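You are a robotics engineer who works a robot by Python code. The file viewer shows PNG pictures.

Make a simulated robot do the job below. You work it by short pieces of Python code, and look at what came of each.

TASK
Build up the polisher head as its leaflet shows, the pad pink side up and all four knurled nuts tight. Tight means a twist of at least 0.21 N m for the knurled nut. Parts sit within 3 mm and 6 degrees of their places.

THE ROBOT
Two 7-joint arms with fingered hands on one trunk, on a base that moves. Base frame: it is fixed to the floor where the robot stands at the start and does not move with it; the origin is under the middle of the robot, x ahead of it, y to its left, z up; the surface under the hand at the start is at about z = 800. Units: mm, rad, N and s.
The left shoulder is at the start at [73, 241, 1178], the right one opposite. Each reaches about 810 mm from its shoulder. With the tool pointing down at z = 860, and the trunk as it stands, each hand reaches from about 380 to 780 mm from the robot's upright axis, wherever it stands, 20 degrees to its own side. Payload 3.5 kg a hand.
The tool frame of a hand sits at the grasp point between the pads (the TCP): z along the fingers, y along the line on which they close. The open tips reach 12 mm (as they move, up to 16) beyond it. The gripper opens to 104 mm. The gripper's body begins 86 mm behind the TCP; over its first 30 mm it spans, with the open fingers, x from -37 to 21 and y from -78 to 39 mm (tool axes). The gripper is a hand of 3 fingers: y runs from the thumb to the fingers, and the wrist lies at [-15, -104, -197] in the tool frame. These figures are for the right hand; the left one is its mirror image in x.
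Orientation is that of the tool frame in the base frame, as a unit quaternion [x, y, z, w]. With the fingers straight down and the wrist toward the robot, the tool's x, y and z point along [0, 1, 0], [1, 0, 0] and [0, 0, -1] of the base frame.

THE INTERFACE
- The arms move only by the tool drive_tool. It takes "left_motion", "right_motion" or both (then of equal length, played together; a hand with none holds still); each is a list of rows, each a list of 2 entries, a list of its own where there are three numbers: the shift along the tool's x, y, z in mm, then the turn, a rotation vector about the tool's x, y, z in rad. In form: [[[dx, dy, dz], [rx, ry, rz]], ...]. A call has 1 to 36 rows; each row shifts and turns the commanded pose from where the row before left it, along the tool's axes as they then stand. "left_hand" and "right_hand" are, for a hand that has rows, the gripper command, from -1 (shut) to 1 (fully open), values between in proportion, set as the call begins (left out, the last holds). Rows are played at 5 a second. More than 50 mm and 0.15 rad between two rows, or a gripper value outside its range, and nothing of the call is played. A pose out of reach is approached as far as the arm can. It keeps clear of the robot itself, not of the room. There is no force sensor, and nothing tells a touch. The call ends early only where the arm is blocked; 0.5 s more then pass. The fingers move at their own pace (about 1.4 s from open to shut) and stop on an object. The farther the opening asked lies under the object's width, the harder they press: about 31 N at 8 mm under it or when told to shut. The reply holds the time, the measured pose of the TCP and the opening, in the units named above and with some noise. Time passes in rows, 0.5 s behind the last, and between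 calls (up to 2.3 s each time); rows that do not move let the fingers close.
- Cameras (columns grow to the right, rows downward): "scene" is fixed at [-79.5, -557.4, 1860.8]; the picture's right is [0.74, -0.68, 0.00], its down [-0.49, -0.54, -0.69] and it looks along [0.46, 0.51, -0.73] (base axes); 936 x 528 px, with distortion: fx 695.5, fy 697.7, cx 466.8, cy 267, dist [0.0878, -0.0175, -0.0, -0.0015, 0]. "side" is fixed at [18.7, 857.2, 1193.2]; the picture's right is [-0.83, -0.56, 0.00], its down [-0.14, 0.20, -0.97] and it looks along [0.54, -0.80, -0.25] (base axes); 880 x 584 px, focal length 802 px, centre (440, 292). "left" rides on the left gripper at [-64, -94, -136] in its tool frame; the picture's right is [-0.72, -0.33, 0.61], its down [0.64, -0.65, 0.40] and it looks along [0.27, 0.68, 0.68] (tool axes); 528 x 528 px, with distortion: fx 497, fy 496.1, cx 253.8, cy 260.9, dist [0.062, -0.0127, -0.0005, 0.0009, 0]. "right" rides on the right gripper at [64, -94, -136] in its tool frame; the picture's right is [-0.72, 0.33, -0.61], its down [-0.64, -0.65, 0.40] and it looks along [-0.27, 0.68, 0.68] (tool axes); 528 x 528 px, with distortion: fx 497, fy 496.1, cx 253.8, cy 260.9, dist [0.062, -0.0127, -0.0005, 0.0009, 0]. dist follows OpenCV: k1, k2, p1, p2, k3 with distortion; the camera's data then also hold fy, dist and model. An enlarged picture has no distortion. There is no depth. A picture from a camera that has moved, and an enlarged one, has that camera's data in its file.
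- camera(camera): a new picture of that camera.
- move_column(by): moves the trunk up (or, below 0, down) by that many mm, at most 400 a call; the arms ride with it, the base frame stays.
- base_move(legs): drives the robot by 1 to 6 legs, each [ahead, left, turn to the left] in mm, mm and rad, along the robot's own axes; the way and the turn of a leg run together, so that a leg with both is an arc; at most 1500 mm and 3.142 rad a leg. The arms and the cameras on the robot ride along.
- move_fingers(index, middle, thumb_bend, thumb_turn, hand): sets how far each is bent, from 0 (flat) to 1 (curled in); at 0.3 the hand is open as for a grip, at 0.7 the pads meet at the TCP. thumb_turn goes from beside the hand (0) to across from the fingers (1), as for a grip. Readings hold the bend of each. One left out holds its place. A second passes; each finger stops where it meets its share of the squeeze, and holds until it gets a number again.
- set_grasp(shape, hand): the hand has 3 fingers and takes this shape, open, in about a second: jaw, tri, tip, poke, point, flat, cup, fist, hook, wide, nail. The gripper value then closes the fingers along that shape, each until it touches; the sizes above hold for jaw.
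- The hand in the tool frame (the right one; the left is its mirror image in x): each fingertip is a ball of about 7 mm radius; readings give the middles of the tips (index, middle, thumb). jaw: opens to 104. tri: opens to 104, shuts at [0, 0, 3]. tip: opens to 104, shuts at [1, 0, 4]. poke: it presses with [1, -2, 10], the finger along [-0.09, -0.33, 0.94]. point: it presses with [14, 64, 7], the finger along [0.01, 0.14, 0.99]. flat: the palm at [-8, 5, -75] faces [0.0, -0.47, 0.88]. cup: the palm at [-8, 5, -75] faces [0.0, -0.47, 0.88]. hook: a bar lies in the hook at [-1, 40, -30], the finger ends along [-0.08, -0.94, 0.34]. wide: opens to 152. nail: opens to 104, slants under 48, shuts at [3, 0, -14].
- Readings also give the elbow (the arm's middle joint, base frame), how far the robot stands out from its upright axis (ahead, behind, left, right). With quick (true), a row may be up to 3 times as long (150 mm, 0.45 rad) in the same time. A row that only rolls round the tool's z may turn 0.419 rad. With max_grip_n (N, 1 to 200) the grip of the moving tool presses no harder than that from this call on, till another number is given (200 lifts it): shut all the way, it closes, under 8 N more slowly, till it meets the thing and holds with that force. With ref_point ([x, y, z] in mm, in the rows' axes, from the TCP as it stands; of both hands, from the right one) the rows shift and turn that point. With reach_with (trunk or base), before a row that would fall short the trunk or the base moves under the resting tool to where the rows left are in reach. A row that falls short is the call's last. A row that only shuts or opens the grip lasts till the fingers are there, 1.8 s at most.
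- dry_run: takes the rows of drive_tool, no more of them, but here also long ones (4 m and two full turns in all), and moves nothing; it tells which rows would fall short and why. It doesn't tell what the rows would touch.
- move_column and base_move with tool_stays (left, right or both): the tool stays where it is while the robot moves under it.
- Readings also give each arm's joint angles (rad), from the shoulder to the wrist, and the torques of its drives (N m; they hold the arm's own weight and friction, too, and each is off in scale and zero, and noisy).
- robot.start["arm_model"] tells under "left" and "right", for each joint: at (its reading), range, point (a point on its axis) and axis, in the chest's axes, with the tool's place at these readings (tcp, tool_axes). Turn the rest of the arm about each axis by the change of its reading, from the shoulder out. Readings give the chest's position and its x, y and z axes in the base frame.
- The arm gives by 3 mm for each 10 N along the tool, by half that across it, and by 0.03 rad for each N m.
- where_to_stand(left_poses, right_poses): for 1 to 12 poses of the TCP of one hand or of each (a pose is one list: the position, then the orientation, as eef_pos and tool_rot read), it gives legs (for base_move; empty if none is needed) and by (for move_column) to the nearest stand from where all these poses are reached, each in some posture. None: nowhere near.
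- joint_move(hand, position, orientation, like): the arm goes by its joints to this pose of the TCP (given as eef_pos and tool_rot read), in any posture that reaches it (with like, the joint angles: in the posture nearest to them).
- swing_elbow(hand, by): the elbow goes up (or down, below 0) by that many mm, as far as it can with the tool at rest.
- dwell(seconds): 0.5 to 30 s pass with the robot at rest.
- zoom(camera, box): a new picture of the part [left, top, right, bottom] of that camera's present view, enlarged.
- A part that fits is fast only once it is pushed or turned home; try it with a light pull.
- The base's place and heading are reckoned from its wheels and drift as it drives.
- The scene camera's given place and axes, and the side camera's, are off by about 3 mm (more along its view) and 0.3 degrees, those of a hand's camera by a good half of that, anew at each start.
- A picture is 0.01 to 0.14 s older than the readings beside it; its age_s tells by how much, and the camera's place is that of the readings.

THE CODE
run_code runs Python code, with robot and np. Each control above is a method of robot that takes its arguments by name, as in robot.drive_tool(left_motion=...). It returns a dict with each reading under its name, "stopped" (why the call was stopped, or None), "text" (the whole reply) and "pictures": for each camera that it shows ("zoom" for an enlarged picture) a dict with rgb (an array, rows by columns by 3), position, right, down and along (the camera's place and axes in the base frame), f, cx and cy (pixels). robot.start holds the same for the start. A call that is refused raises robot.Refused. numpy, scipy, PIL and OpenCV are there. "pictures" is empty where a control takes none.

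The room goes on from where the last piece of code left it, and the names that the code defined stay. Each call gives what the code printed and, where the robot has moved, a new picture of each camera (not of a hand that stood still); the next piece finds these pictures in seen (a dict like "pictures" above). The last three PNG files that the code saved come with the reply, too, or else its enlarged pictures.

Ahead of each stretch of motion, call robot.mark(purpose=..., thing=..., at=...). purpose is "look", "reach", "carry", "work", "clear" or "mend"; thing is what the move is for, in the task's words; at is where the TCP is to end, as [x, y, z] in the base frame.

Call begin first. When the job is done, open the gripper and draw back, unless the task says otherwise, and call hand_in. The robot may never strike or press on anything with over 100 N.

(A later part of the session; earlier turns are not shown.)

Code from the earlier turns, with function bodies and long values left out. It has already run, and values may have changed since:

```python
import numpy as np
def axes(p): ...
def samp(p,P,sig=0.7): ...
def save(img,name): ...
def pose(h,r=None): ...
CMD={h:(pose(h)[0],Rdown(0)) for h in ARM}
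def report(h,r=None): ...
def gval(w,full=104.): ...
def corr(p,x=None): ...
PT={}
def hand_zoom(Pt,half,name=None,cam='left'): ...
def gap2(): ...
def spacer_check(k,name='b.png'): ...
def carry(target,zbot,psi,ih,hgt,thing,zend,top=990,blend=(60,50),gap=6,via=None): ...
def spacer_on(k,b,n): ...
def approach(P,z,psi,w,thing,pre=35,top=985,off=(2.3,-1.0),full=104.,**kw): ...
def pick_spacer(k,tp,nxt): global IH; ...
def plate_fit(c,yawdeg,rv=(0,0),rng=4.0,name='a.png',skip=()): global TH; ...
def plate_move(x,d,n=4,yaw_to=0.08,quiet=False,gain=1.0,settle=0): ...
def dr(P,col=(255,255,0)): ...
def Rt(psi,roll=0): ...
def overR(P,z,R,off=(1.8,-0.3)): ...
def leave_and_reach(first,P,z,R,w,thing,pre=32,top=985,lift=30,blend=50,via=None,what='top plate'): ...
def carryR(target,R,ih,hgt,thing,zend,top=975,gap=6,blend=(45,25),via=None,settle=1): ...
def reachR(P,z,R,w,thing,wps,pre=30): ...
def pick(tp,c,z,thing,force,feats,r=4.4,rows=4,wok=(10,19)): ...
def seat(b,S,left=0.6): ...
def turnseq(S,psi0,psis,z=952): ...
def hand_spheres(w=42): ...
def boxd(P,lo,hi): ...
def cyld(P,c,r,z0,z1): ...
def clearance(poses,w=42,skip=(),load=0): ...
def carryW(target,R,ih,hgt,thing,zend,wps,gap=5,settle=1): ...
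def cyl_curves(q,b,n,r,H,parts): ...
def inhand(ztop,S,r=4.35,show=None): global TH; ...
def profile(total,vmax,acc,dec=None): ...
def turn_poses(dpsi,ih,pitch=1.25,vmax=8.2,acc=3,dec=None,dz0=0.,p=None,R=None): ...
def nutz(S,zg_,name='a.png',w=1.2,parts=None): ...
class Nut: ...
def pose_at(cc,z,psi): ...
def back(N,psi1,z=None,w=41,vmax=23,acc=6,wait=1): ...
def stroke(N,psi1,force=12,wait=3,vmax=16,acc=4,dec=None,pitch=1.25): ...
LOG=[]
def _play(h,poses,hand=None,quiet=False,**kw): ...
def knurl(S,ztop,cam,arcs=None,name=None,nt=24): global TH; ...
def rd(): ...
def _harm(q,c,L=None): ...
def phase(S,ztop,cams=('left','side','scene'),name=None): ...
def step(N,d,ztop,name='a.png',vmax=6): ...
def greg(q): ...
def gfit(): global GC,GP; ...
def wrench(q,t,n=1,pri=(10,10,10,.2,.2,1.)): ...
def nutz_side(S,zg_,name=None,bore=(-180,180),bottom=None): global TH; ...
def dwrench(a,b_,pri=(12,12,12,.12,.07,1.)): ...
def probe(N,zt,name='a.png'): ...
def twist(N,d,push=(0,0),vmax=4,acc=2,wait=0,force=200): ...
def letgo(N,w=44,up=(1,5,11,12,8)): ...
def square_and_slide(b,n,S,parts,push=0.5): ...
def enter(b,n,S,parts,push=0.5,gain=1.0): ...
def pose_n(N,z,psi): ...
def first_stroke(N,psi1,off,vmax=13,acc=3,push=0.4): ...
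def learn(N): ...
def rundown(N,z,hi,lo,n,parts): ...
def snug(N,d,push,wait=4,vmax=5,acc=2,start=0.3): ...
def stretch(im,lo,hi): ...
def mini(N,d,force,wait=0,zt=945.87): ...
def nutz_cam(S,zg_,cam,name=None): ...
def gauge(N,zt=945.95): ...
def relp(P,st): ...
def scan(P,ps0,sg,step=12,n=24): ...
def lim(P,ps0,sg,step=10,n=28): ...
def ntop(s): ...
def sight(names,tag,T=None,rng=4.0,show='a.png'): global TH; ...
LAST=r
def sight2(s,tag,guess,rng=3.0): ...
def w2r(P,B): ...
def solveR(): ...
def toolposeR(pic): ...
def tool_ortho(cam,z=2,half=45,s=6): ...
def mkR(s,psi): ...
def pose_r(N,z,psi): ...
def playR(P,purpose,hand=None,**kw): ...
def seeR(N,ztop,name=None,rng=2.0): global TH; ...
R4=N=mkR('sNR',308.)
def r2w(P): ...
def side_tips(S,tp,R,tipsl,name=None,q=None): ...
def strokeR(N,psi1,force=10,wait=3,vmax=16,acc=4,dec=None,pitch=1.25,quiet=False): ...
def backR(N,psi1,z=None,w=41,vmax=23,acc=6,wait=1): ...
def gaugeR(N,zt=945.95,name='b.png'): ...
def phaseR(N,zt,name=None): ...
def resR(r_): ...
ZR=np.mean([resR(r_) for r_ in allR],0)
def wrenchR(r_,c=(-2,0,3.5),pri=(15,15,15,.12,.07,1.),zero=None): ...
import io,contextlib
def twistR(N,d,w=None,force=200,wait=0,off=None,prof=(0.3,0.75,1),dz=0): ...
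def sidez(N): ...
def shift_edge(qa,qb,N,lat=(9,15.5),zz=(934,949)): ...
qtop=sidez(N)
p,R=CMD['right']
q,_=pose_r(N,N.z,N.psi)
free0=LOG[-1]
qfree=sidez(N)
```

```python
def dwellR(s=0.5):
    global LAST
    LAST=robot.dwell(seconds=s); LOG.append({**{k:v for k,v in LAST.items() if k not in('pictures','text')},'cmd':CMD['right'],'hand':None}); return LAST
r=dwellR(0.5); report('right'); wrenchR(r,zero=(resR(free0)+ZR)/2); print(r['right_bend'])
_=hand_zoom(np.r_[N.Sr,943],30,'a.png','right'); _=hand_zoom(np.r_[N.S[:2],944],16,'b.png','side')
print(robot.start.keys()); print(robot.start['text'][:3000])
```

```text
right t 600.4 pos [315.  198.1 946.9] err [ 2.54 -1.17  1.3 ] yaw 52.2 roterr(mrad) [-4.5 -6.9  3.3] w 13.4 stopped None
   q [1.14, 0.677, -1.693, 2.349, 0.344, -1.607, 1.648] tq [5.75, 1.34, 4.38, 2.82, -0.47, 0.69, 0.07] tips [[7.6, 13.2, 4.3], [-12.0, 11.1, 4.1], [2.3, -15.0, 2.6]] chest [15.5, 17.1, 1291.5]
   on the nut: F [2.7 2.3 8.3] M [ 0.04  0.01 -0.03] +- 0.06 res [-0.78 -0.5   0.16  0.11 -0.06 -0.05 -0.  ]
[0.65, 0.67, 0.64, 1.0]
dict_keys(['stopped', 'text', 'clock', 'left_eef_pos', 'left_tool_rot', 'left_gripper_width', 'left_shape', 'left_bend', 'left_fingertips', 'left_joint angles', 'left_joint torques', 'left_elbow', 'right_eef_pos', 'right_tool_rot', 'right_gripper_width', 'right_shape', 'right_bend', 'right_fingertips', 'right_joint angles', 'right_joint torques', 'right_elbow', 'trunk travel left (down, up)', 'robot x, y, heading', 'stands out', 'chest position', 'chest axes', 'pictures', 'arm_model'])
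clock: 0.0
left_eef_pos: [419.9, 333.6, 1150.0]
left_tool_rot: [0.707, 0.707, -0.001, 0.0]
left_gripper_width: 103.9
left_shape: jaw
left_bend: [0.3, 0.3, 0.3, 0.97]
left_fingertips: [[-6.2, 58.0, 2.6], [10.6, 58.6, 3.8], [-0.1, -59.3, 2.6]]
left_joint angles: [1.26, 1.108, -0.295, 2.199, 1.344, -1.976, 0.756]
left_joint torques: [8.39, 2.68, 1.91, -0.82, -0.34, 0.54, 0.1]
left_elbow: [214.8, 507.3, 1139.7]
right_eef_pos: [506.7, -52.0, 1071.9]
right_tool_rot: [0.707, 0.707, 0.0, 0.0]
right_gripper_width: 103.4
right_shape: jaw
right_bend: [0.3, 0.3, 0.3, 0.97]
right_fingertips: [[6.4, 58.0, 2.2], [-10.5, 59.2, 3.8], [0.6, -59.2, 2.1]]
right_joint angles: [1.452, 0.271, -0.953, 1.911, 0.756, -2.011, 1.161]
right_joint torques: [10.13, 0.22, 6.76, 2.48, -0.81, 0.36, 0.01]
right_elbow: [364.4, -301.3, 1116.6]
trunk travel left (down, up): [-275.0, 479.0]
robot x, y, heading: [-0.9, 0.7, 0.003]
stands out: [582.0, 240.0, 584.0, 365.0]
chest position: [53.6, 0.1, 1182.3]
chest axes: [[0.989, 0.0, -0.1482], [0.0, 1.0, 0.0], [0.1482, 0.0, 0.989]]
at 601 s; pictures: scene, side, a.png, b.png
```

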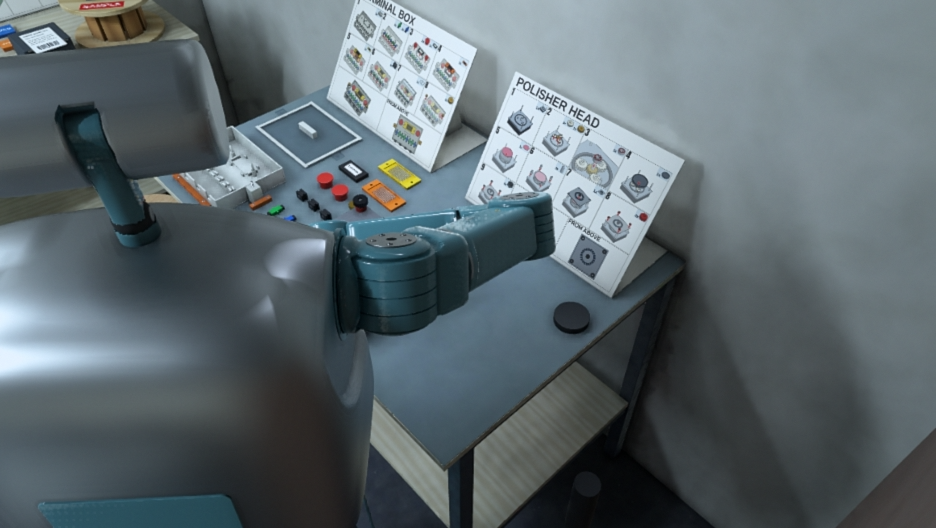

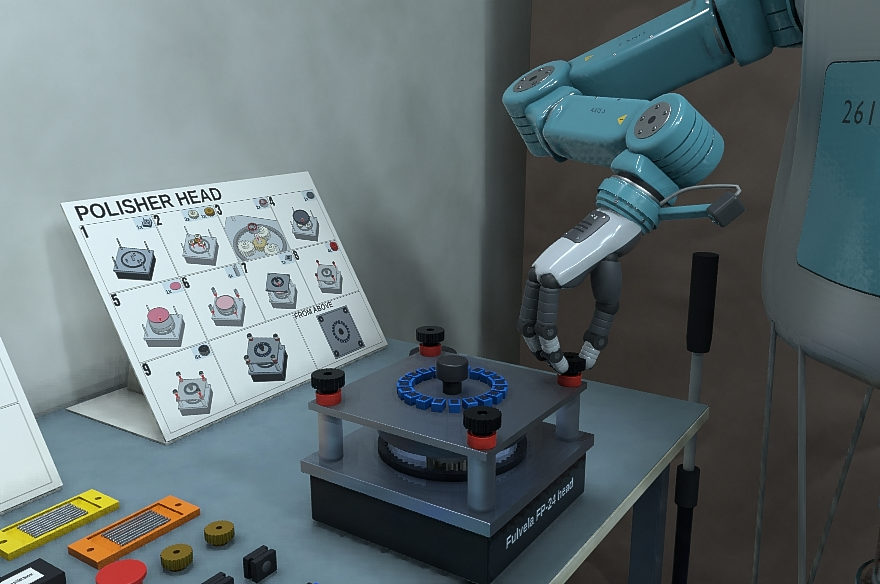

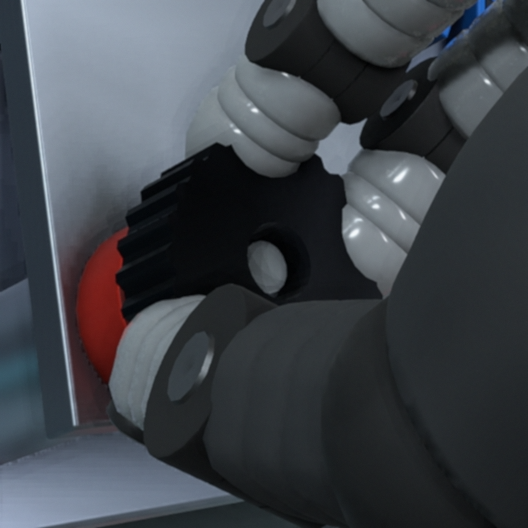

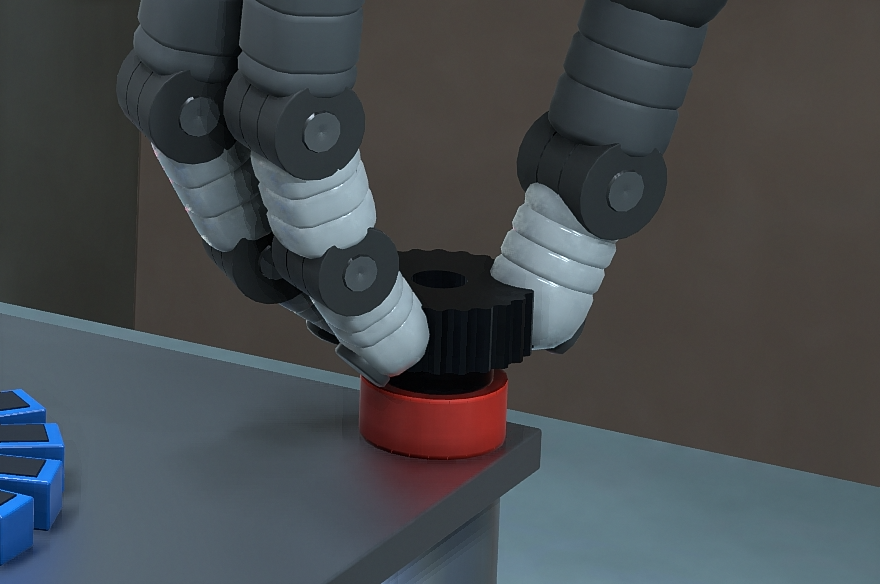

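```python
twistR(N,12,force=10,off=(1.3,0.3),dz=-2.0)
```

```text
side gap -0.073 lat [0.16 0.07] res 0.1
psi 40.0 {'side': (3.0, 0.099)} [[8.1, 11.6, 3.8], [-12.0, 11.1, 4.1], [-1.3, -15.1, 3.2]] [5.06, 2.95, 2.29, 1.25, 0.35, -0.97, -0.08]
nut seen at [0.75 0.4 ] res 0.07 in hand [ 4.14  0.79 -1.04] tcp err [ 3.21 -2.73  1.62]
over-travel 21 (2.4, 0.094) w 12.7 [0.66, 0.67, 0.64, 1.0]
   on the nut: F [-4.3  0.7 10. ] M [ 0.03 -0.02  0.18] +- 0.06 res [-1.36  0.98  0.6   0.48 -0.11  0.03 -0.  ]
at 606 s; pictures: scene, right, side, b.png
```

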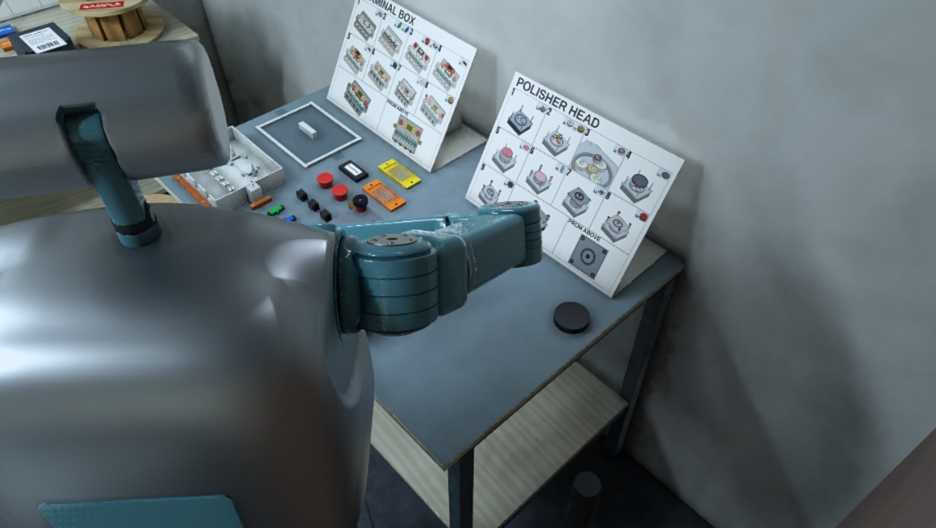

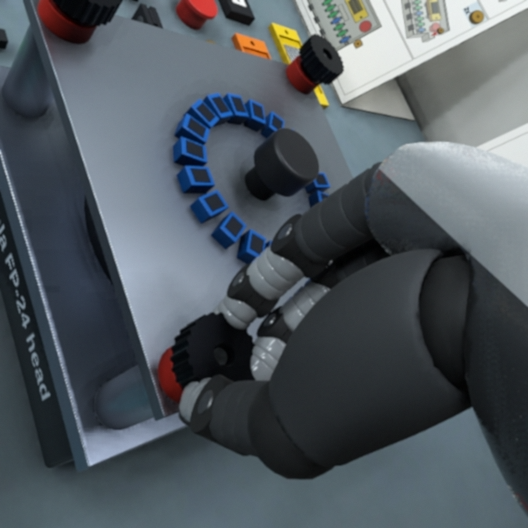

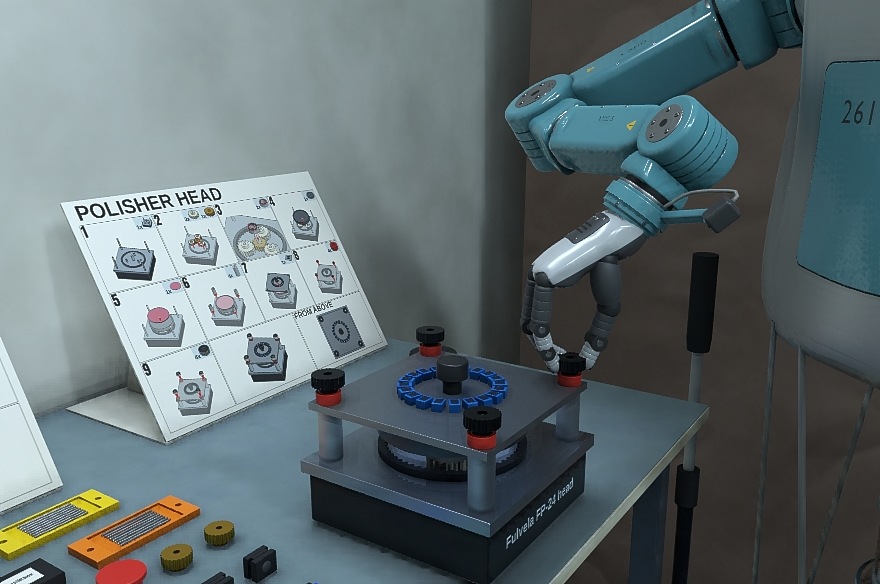

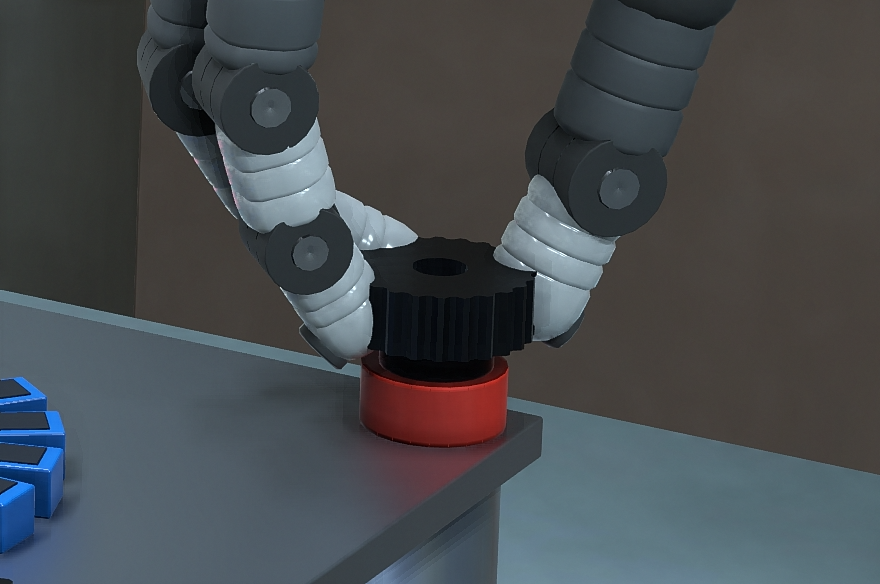

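```python
r=dwellR(0.5); report('right'); wrenchR(r,zero=(resR(free0)+ZR)/2); print(r['right_bend']); gaugeR(N); print(phaseR(N,945.95,'a.png'))
for s in ('sFR','sFL','sNL'): nutz_cam(PT[s],930.1,'side'); print(phase(PT[s],946.0,cams=('side',)))
p,R=pose('right'); z_=hand_zoom(np.r_[N.Sr,949],30,None,'right'); pc,Rc=toolposeR(z_); print(p,pc)
save(side_tips(N.S,r2w((p+pc)/2),R,LAST['right_fingertips']),'c.png'); print('vs free',shift_edge(qfree,sidez(N),N,lat=(-3,8),zz=(930,951)))
```

```text
right t 609.0 pos [319.1 193.2 944.8] err [ 4.34 -4.    1.29] yaw 40.1 roterr(mrad) [-4.2 -9.1  1.7] w 12.9 stopped None
   q [1.082, 0.613, -1.644, 2.323, 0.342, -1.787, 1.798] tq [6.1, -0.67, 5.36, 3.45, -1.12, 1.63, 0.19] tips [[6.8, 15.7, 4.7], [-11.4, 6.1, 2.2], [1.5, -15.3, 1.8]] chest [16.5, 17.6, 1292.1]
   on the nut: F [7.3 3.1 8. ] M [-0.    0.01 -0.11] +- 0.06 res [-0.32 -0.25  0.22 -0.08  0.   -0.03 -0.  ]
[0.63, 0.71, 0.64, 1.0]
side gap -0.093 lat [0.15 0.07] res 0.11
psi 40.0 {'side': (4.3, 0.091)} [[6.8, 15.7, 4.7], [-11.4, 6.1, 2.2], [1.5, -15.3, 1.8]] [6.1, -0.67, 5.36, 3.45, -1.12, 1.63, 0.19]
nut seen at [ 0.42 -0.38] res 0.05 in hand [ 4.34  1.45 -2.48] tcp err [ 2.48 -4.11  0.15]
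(4.0, 0.091)
side gap -0.252 lat [0.07 0.05] res 0.1
{'side': (11.4, 0.173)}
side gap -0.263 lat [0.03 0.03] res 0.07
{'side': (10.1, 0.169)}
side gap -0.108 lat [0.09 0.05] res 0.04
{'side': (9.6, 0.172)}
[319.1 193.2 944.8] [317.24 193.09 943.66]
vs free -0.01
at 610 s; pictures: scene, side, b.png, a.png, c.png
```

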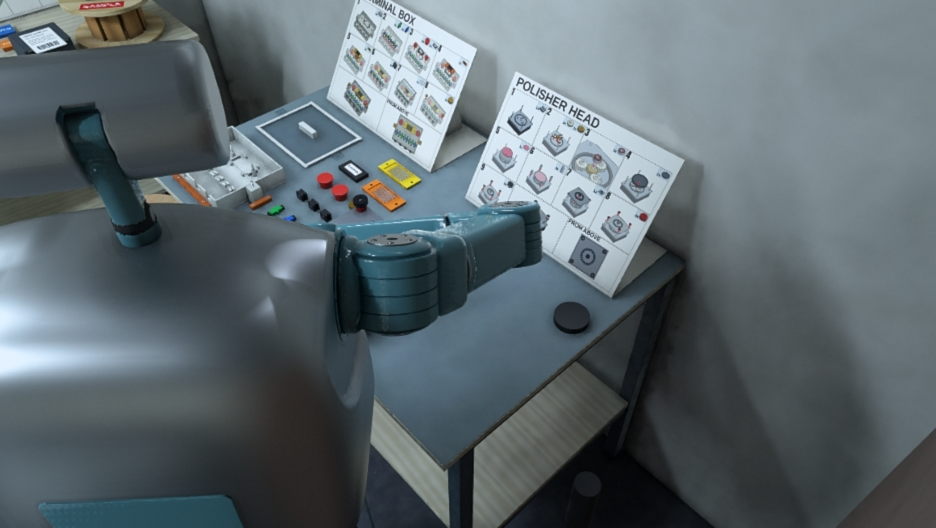

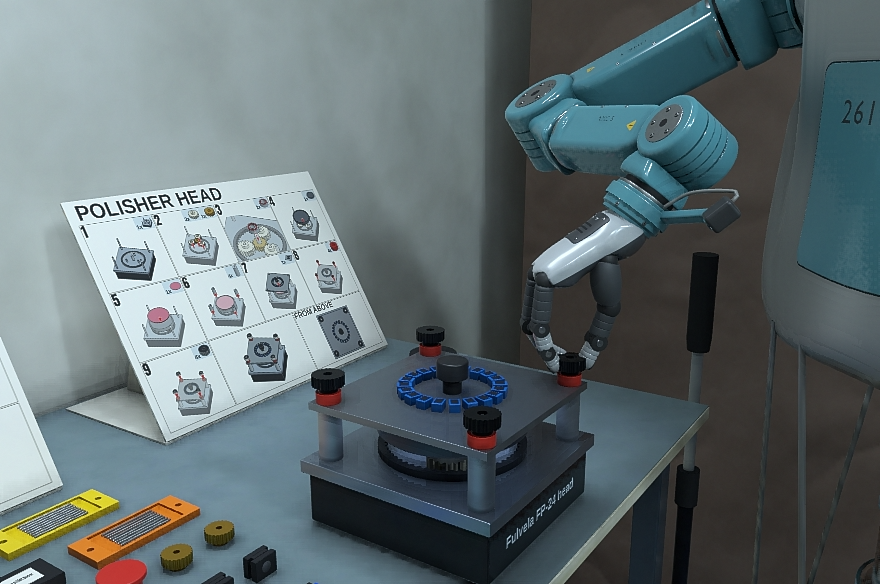

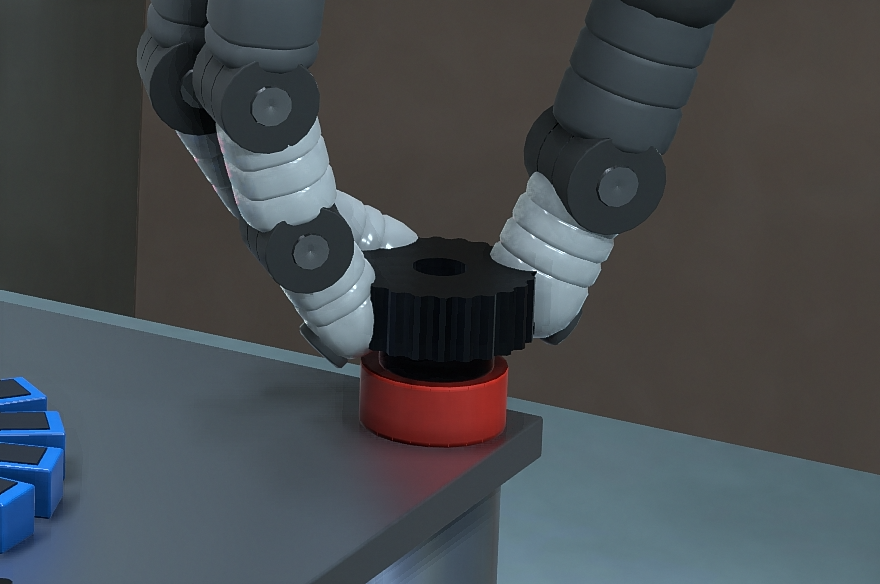

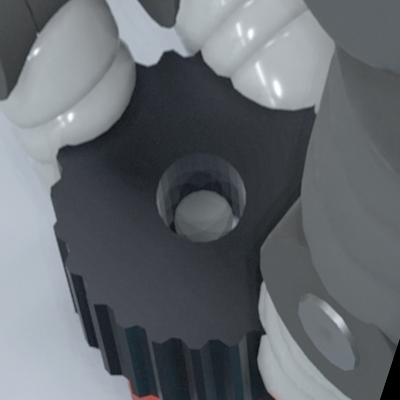

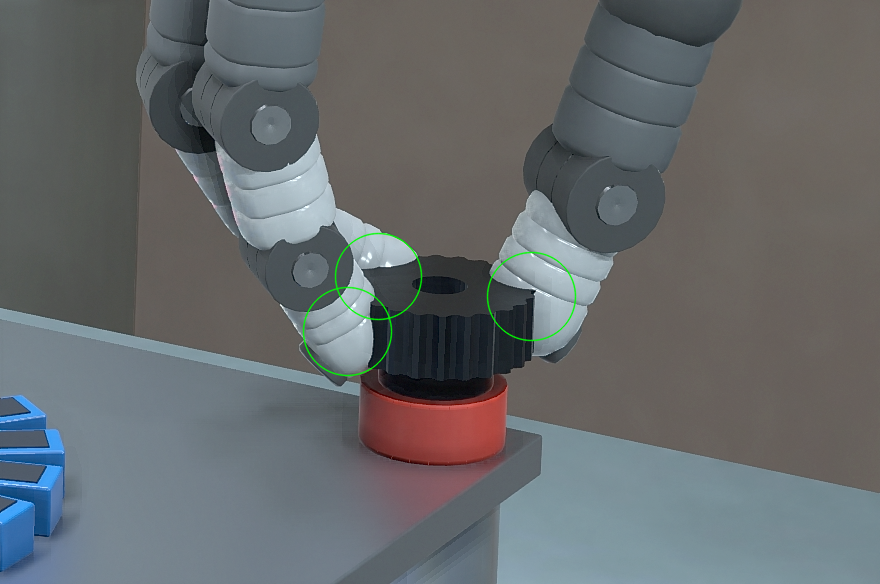

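```python
def allnuts(names=('sFR','sFL','sNL','sNR')):
    out={}
    for s in names:
        with contextlib.redirect_stdout(io.StringIO()): z=nutz_cam(PT[s],930.1,'side')
        out[s]=(round(z-930.2,3),phase(PT[s],z+16,cams=('side',))['side'])
    print(LAST['clock'],out); return out
N.off=np.array([-1.6,0.]); N.z=946.0-2.8; p,R=CMD['right']; q,_=pose_r(N,N.z,N.psi)
playR([(p+[0,0,1],R),((p+q)/2+[0,0,1],R),(q,R)],'mend',hand=gval(40)); free0=LOG[-1]
a1=allnuts(); seeR(N,946.1); wrenchR(LAST)
```

```text
right t 611.4 pos [316.1 197.9 944.3] err [ 2.97 -1.71 -1.21] yaw 40.6 roterr(mrad) [-3.4 -7.3  9.8] w 39.4 stopped None
   q [1.082, 0.599, -1.642, 2.316, 0.342, -1.787, 1.796] tq [7.62, 0.91, 6.2, 5.17, -0.84, -0.13, 0.07] tips [[6.4, 27.3, 3.8], [-10.9, 26.5, 3.9], [-0.8, -28.3, 3.1]] chest [17.0, 18.0, 1292.0]
611.4 {'sFR': (np.float64(-0.176), (11.6, 0.164)), 'sFL': (np.float64(-0.187), (10.3, 0.171)), 'sNL': (np.float64(-0.061), (9.7, 0.179)), 'sNR': (np.float64(-0.082), (4.6, 0.164))}
nut seen at [-0.19  0.07] res 0.06 in hand [-0.9   0.19 -3.  ] tcp err [ 1.12 -1.24 -2.41]
   on the nut: F [-0.8 -3.1 -4.9] M [-0.03  0.01  0.04] +- 0.06 res [-0.18 -0.37  0.35 -0.32  0.04 -0.01 -0.  ]
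at 611 s; pictures: scene, right, side, 2229_zoom.png, 2231_zoom.png, 2233_zoom.png
```

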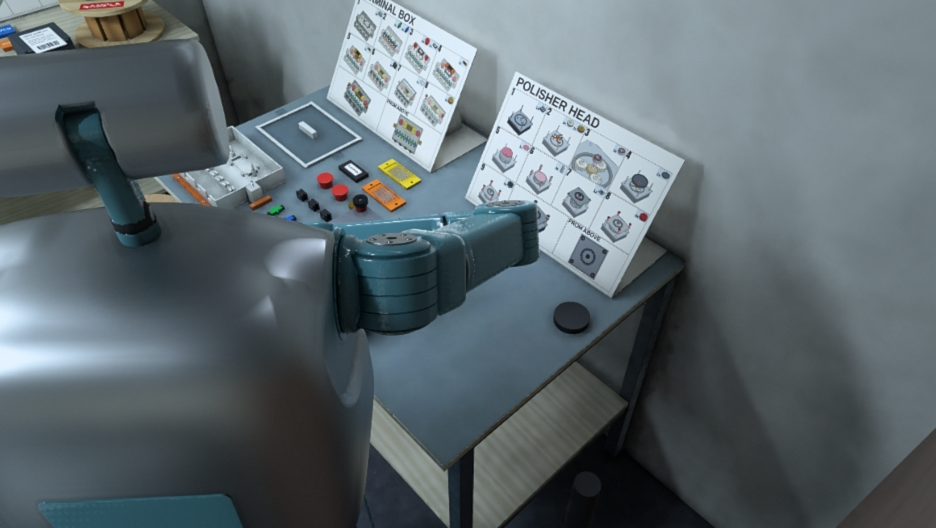

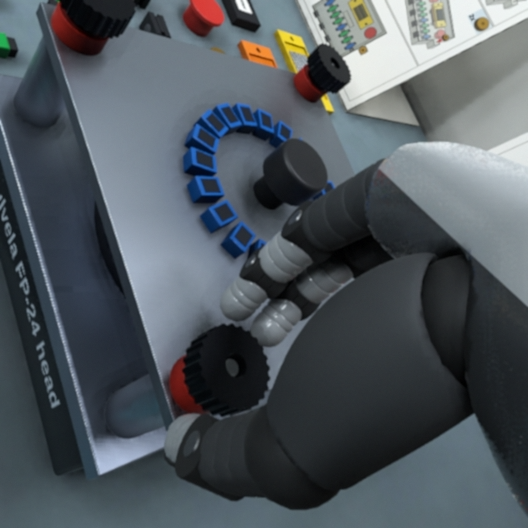

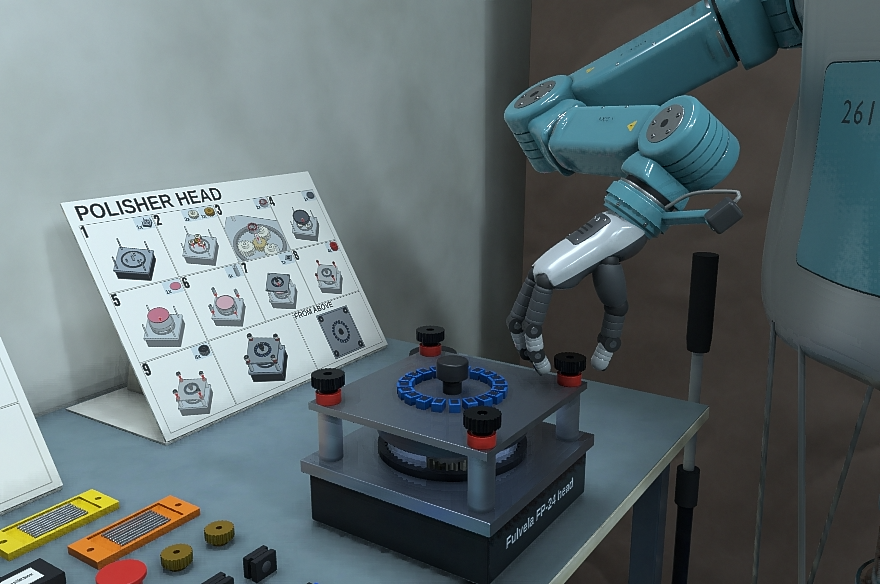

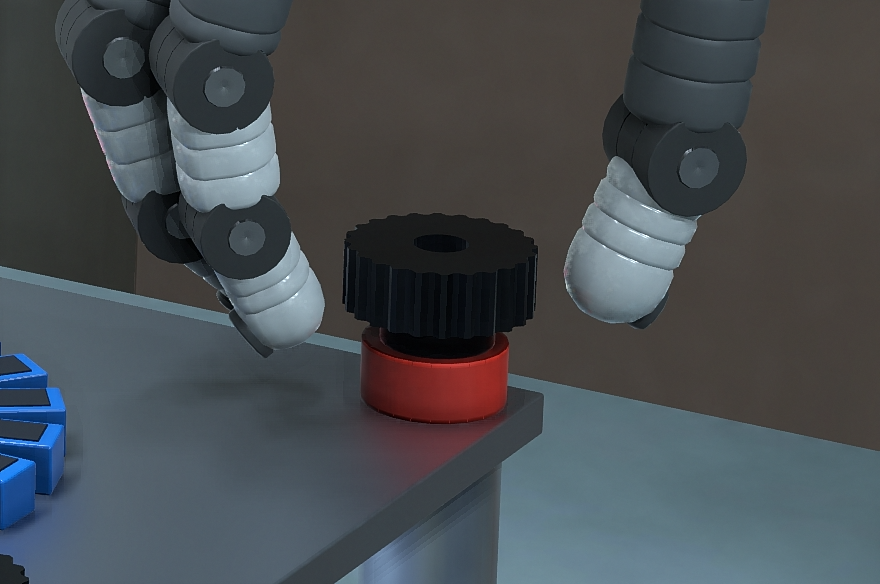

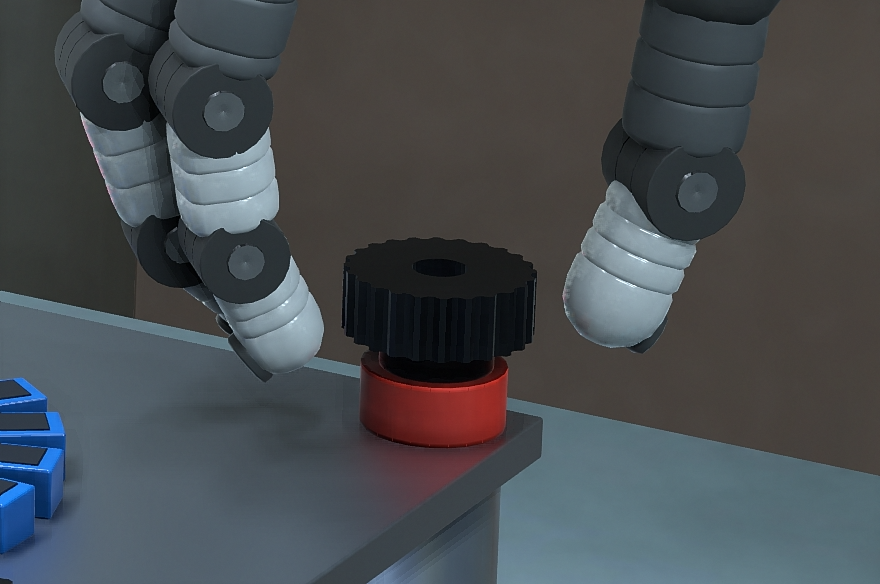

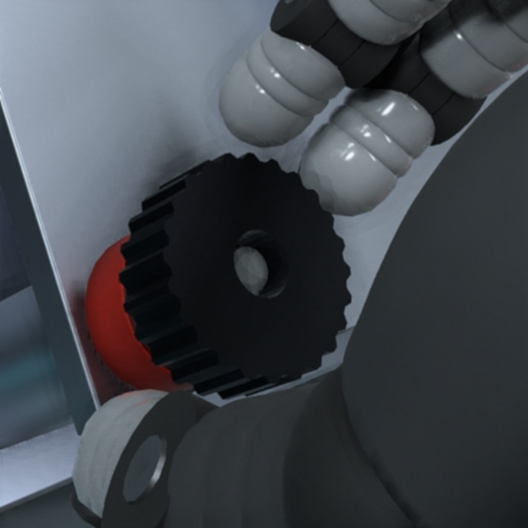

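```python
N.err={50.:np.array([1.6,-1.0,-1.9]),-14.:np.array([.9,-.9,-1.8])}; N.off=np.array([-1.5,0.]); N.z=946.0-2.8
P=[pose_r(N,N.z,37.),pose_r(N,N.z,32.)]; playR(P,'work',quiet=True); N.psi=32.; free0=LOG[-1]; seeR(N,946.1)
twistR(N,0,w=0,force=7,wait=0,prof=(1,)); allnuts(('sFR','sFL','sNL'))
```

```text
nut seen at [1.37 0.01] res 0.08 in hand [-2.16  0.64 -3.11] tcp err [ 1.89 -0.77 -2.1 ]
side gap -0.089 lat [0.12 0.05] res 0.11
psi 32.0 {'side': (4.7, 0.085)} [[5.6, 14.2, 5.4], [-11.2, 11.4, 5.0], [-1.6, -18.5, 4.1]] [5.05, -0.03, 3.85, 5.3, 0.26, 1.38, 0.18]
nut seen at [ 0.56 -0.3 ] res 0.07 in hand [ 1.23 -1.83 -0.28] tcp err [ 4.96 -2.61  0.79]
over-travel 26 (6.5, 0.061) w 8.1 [0.64, 0.66, 0.65, 1.0]
   on the nut: F [ 4.2 -4.8  6. ] M [0.01 0.03 0.06] +- 0.06 res [-1.06 -1.48  0.68 -0.63 -0.02 -0.13 -0.01]
613.5 {'sFR': (np.float64(-0.272), (12.3, 0.168)), 'sFL': (np.float64(-0.273), (11.2, 0.175)), 'sNL': (np.float64(-0.114), (9.9, 0.181))}
at 617 s; pictures: scene, right, side, b.png
```

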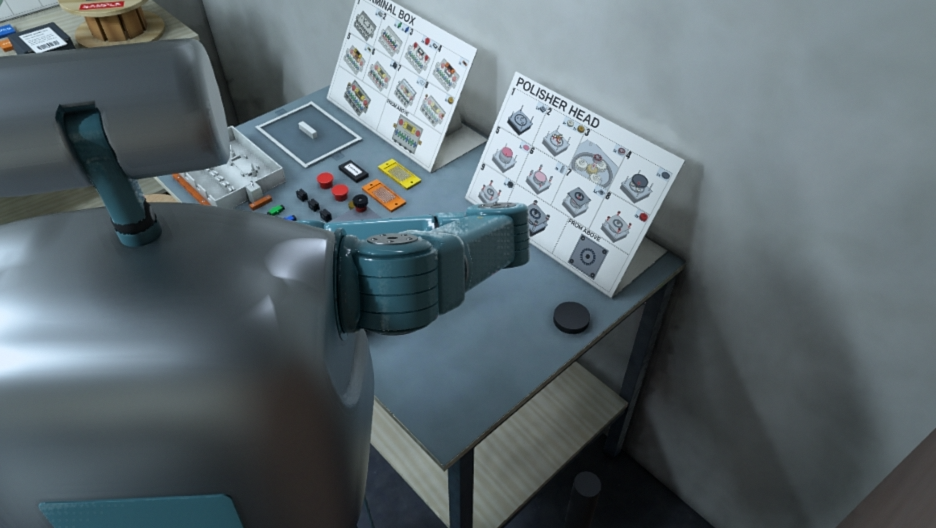

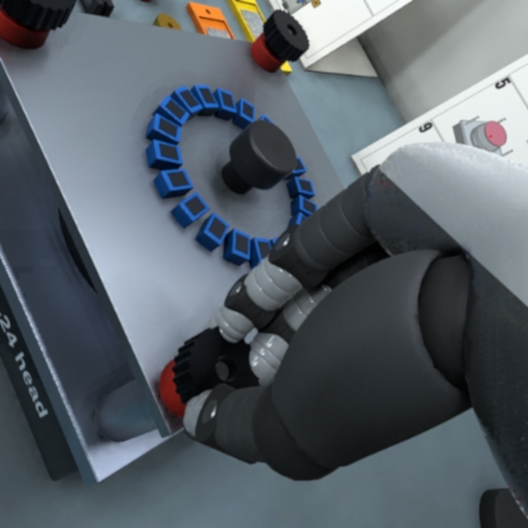

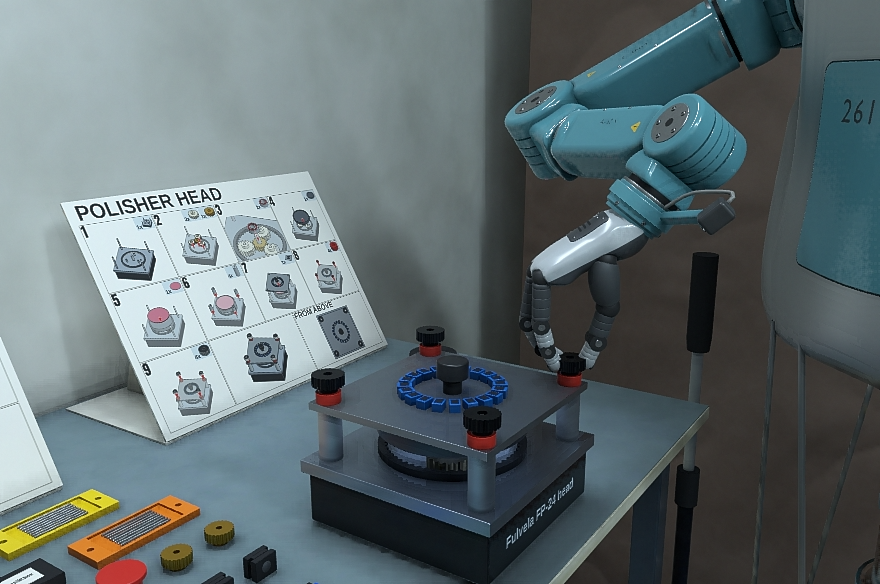

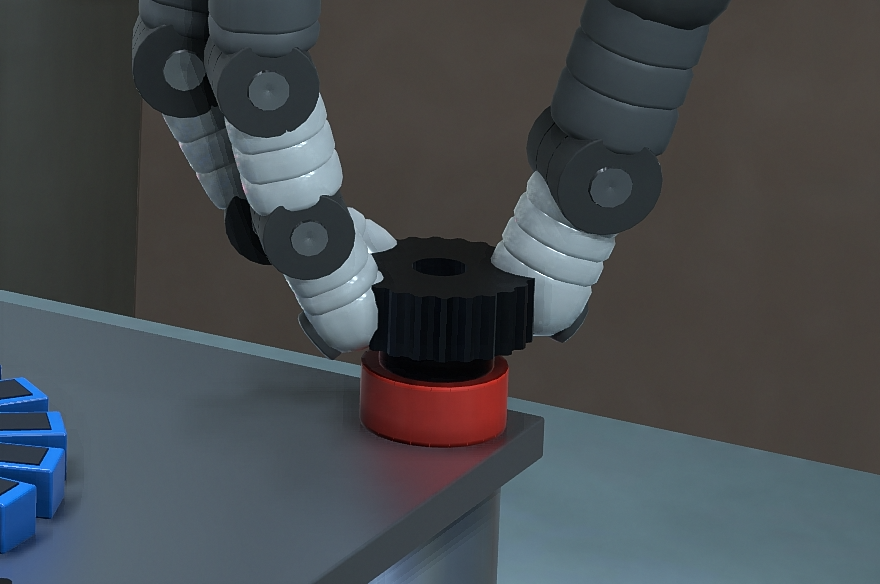

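```python
def fingers(i,m,t,turn=None,purpose='work'):
    global LAST
    kw={} if turn is None else {'thumb_turn':turn}
    robot.mark(purpose=purpose,thing='knurled nut',at=r2w(CMD['right'][0]).tolist())
    LAST=robot.move_fingers(index=i,middle=m,thumb_bend=t,hand='right',**kw); LOG.append({**{k:v for k,v in LAST.items() if k not in('pictures','text')},'cmd':CMD['right'],'hand':(i,m,t,turn)})
    print(LAST['clock'],LAST['right_bend'],LAST['right_fingertips'],'w',LAST['right_gripper_width'],'err',(pose('right')[0]-CMD['right'][0]).round(1))
playR([CMD['right']]*2,'mend',hand=gval(38),max_grip_n=20,quiet=True); free0=LOG[-1]; print(LAST['right_bend'],LAST['right_gripper_width']); a0=allnuts(); seeR(N,946.1)
fingers(.63,.635,.615); wrenchR(LAST,zero=resR(free0)); a1=allnuts(); seeR(N,946.0); _=hand_zoom(np.r_[N.S[:2],942],24,'b.png','side')
```

```text
[0.55, 0.55, 0.56, 1.0] 37.9
618.3 {'sFR': (np.float64(-0.179), (12.4, 0.165)), 'sFL': (np.float64(-0.185), (11.4, 0.174)), 'sNL': (np.float64(-0.064), (9.9, 0.182)), 'sNR': (np.float64(-0.082), (5.2, 0.154))}
nut seen at [ 1.85 -0.37] res 0.09 in hand [-1.95  0.65 -2.73] tcp err [ 2.47 -1.33 -1.72]
620.1 [0.62, 0.63, 0.61, 1.0] [[5.5, 16.8, 3.8], [-10.0, 16.1, 4.4], [0.9, -21.4, 2.4]] w 23.3 err [ 2.4 -1.8 -0.9]
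   on the nut: F [ 0.3 -0.4  2.6] M [ 0.    0.   -0.05] +- 0.06 res [-0.09 -0.04  0.04 -0.   -0.   -0.   -0.  ]
620.1 {'sFR': (np.float64(-0.27), (12.6, 0.171)), 'sFL': (np.float64(-0.267), (11.7, 0.174)), 'sNL': (np.float64(-0.121), (9.9, 0.179)), 'sNR': (np.float64(-0.119), (5.5, 0.141))}
nut seen at [-0.14 -0.04] res 0.09 in hand [-1.8   0.1  -3.88] tcp err [ 1.03 -0.84 -2.96]
at 620 s; pictures: scene, right, side, b.png
```

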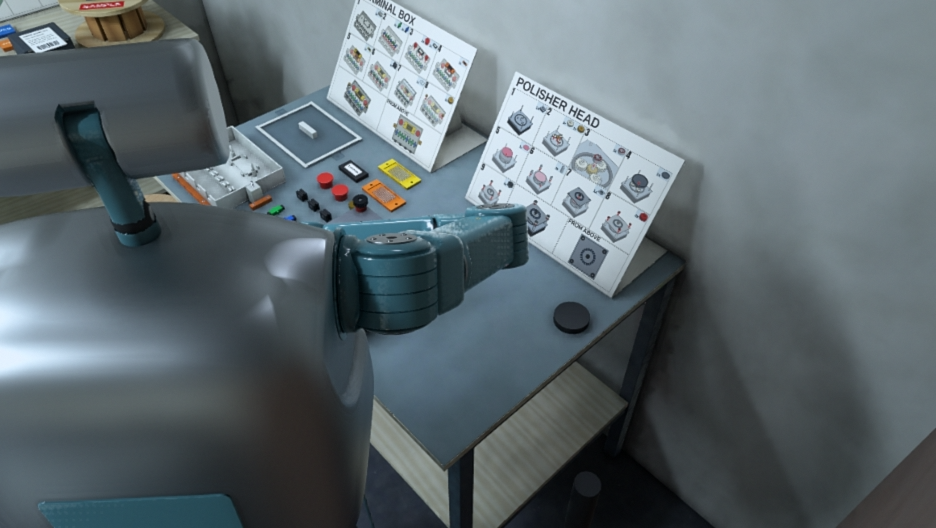

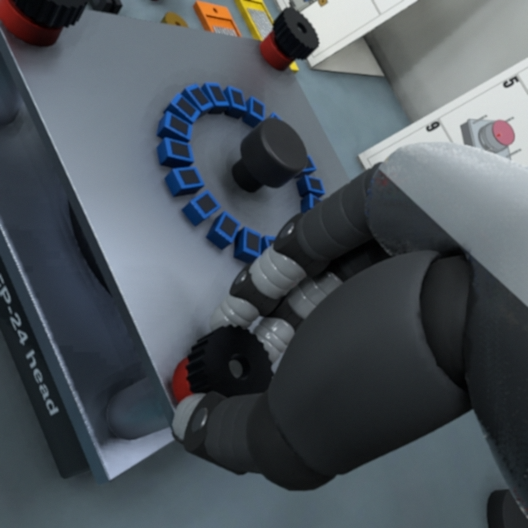

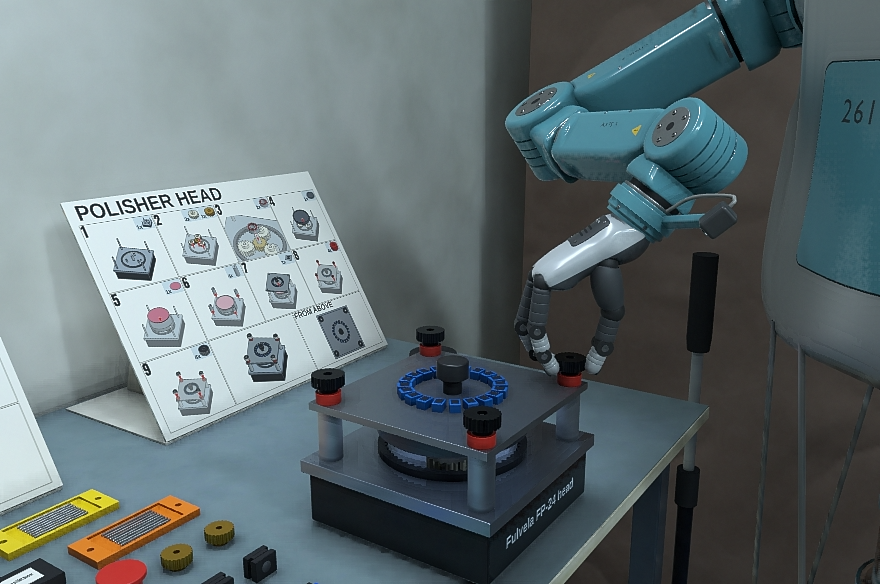

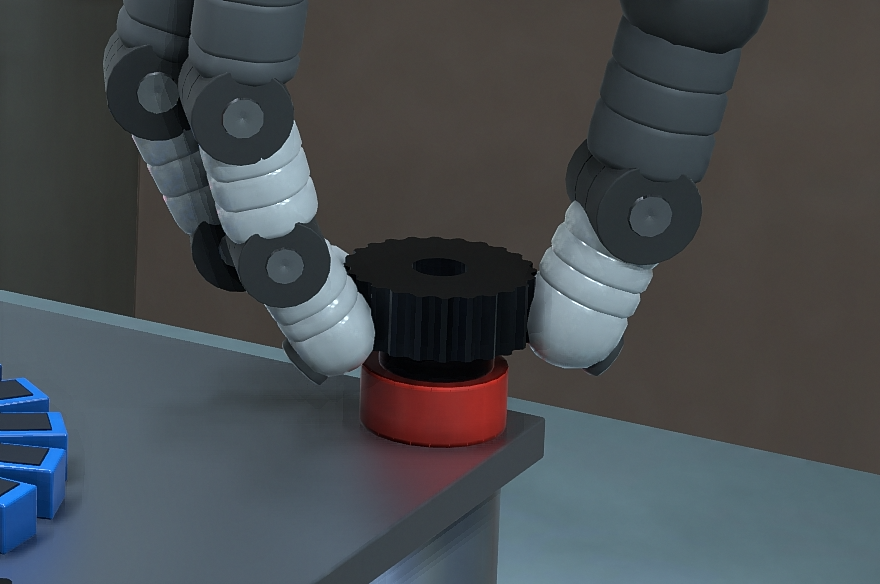

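```python
fingers(.65,.65,.635); wrenchR(LAST,zero=resR(free0)); seeR(N,946.0); _=hand_zoom(np.r_[N.S[:2],942],24,'a.png','side')
assert LAST['right_gripper_width']>16
def twistF(N,d,off=None,prof=(0.3,0.75,1),dz=0,name='b.png'):
    o0=N.off.copy(); o1=o0 if off is None else np.array(off,float); P=[]
    for t in prof: N.off=o0+(o1-o0)*t; P.append(pose_r(N,N.z+dz*t,N.psi-d*t))
    playR(P,'work',quiet=True); N.psi-=d; N.turned+=d; N.z+=dz
    print(LAST['clock'],'psi',N.psi,LAST['right_bend'],LAST['right_fingertips'],'w',LAST['right_gripper_width']); wrenchR(LAST,zero=resR(free0))
    allnuts((N.name,)); seeR(N,946.0,rng=3); hand_zoom(np.r_[N.S[:2],942],24,name,'side')
twistF(N,15)
```

```text
621.6 [0.63, 0.64, 0.63, 1.0] [[6.0, 15.1, 4.8], [-11.1, 14.3, 3.9], [0.6, -17.7, 1.9]] w 18.3 err [ 3.2 -1.6 -1.4]
   on the nut: F [3.6 1.6 4.9] M [ 0.   -0.    0.01] +- 0.06 res [ 0.06  0.07 -0.05  0.06 -0.    0.    0.  ]
nut seen at [0.6  0.27] res 0.07 in hand [-0.65  0.46 -3.83] tcp err [ 2.09 -1.69 -2.91]
623.0 psi 17.0 [0.65, 0.64, 0.66, 1.0] [[7.2, 13.8, 4.1], [-10.2, 15.5, 3.8], [0.6, -17.8, 3.7]] w 18.1
   on the nut: F [-1.9 -1.1  6.4] M [ 0.01 -0.01 -0.03] +- 0.06 res [-0.45  0.38  0.15  0.27 -0.05  0.   -0.  ]
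623.0 {'sNR': (np.float64(-0.137), (6.0, 0.091))}
nut seen at [-0.52 -1.05] res 0.07 in hand [-2.06  0.04 -3.89] tcp err [ 0.53 -1.5  -2.95]
at 623 s; pictures: scene, right, side, a.png, b.png
```

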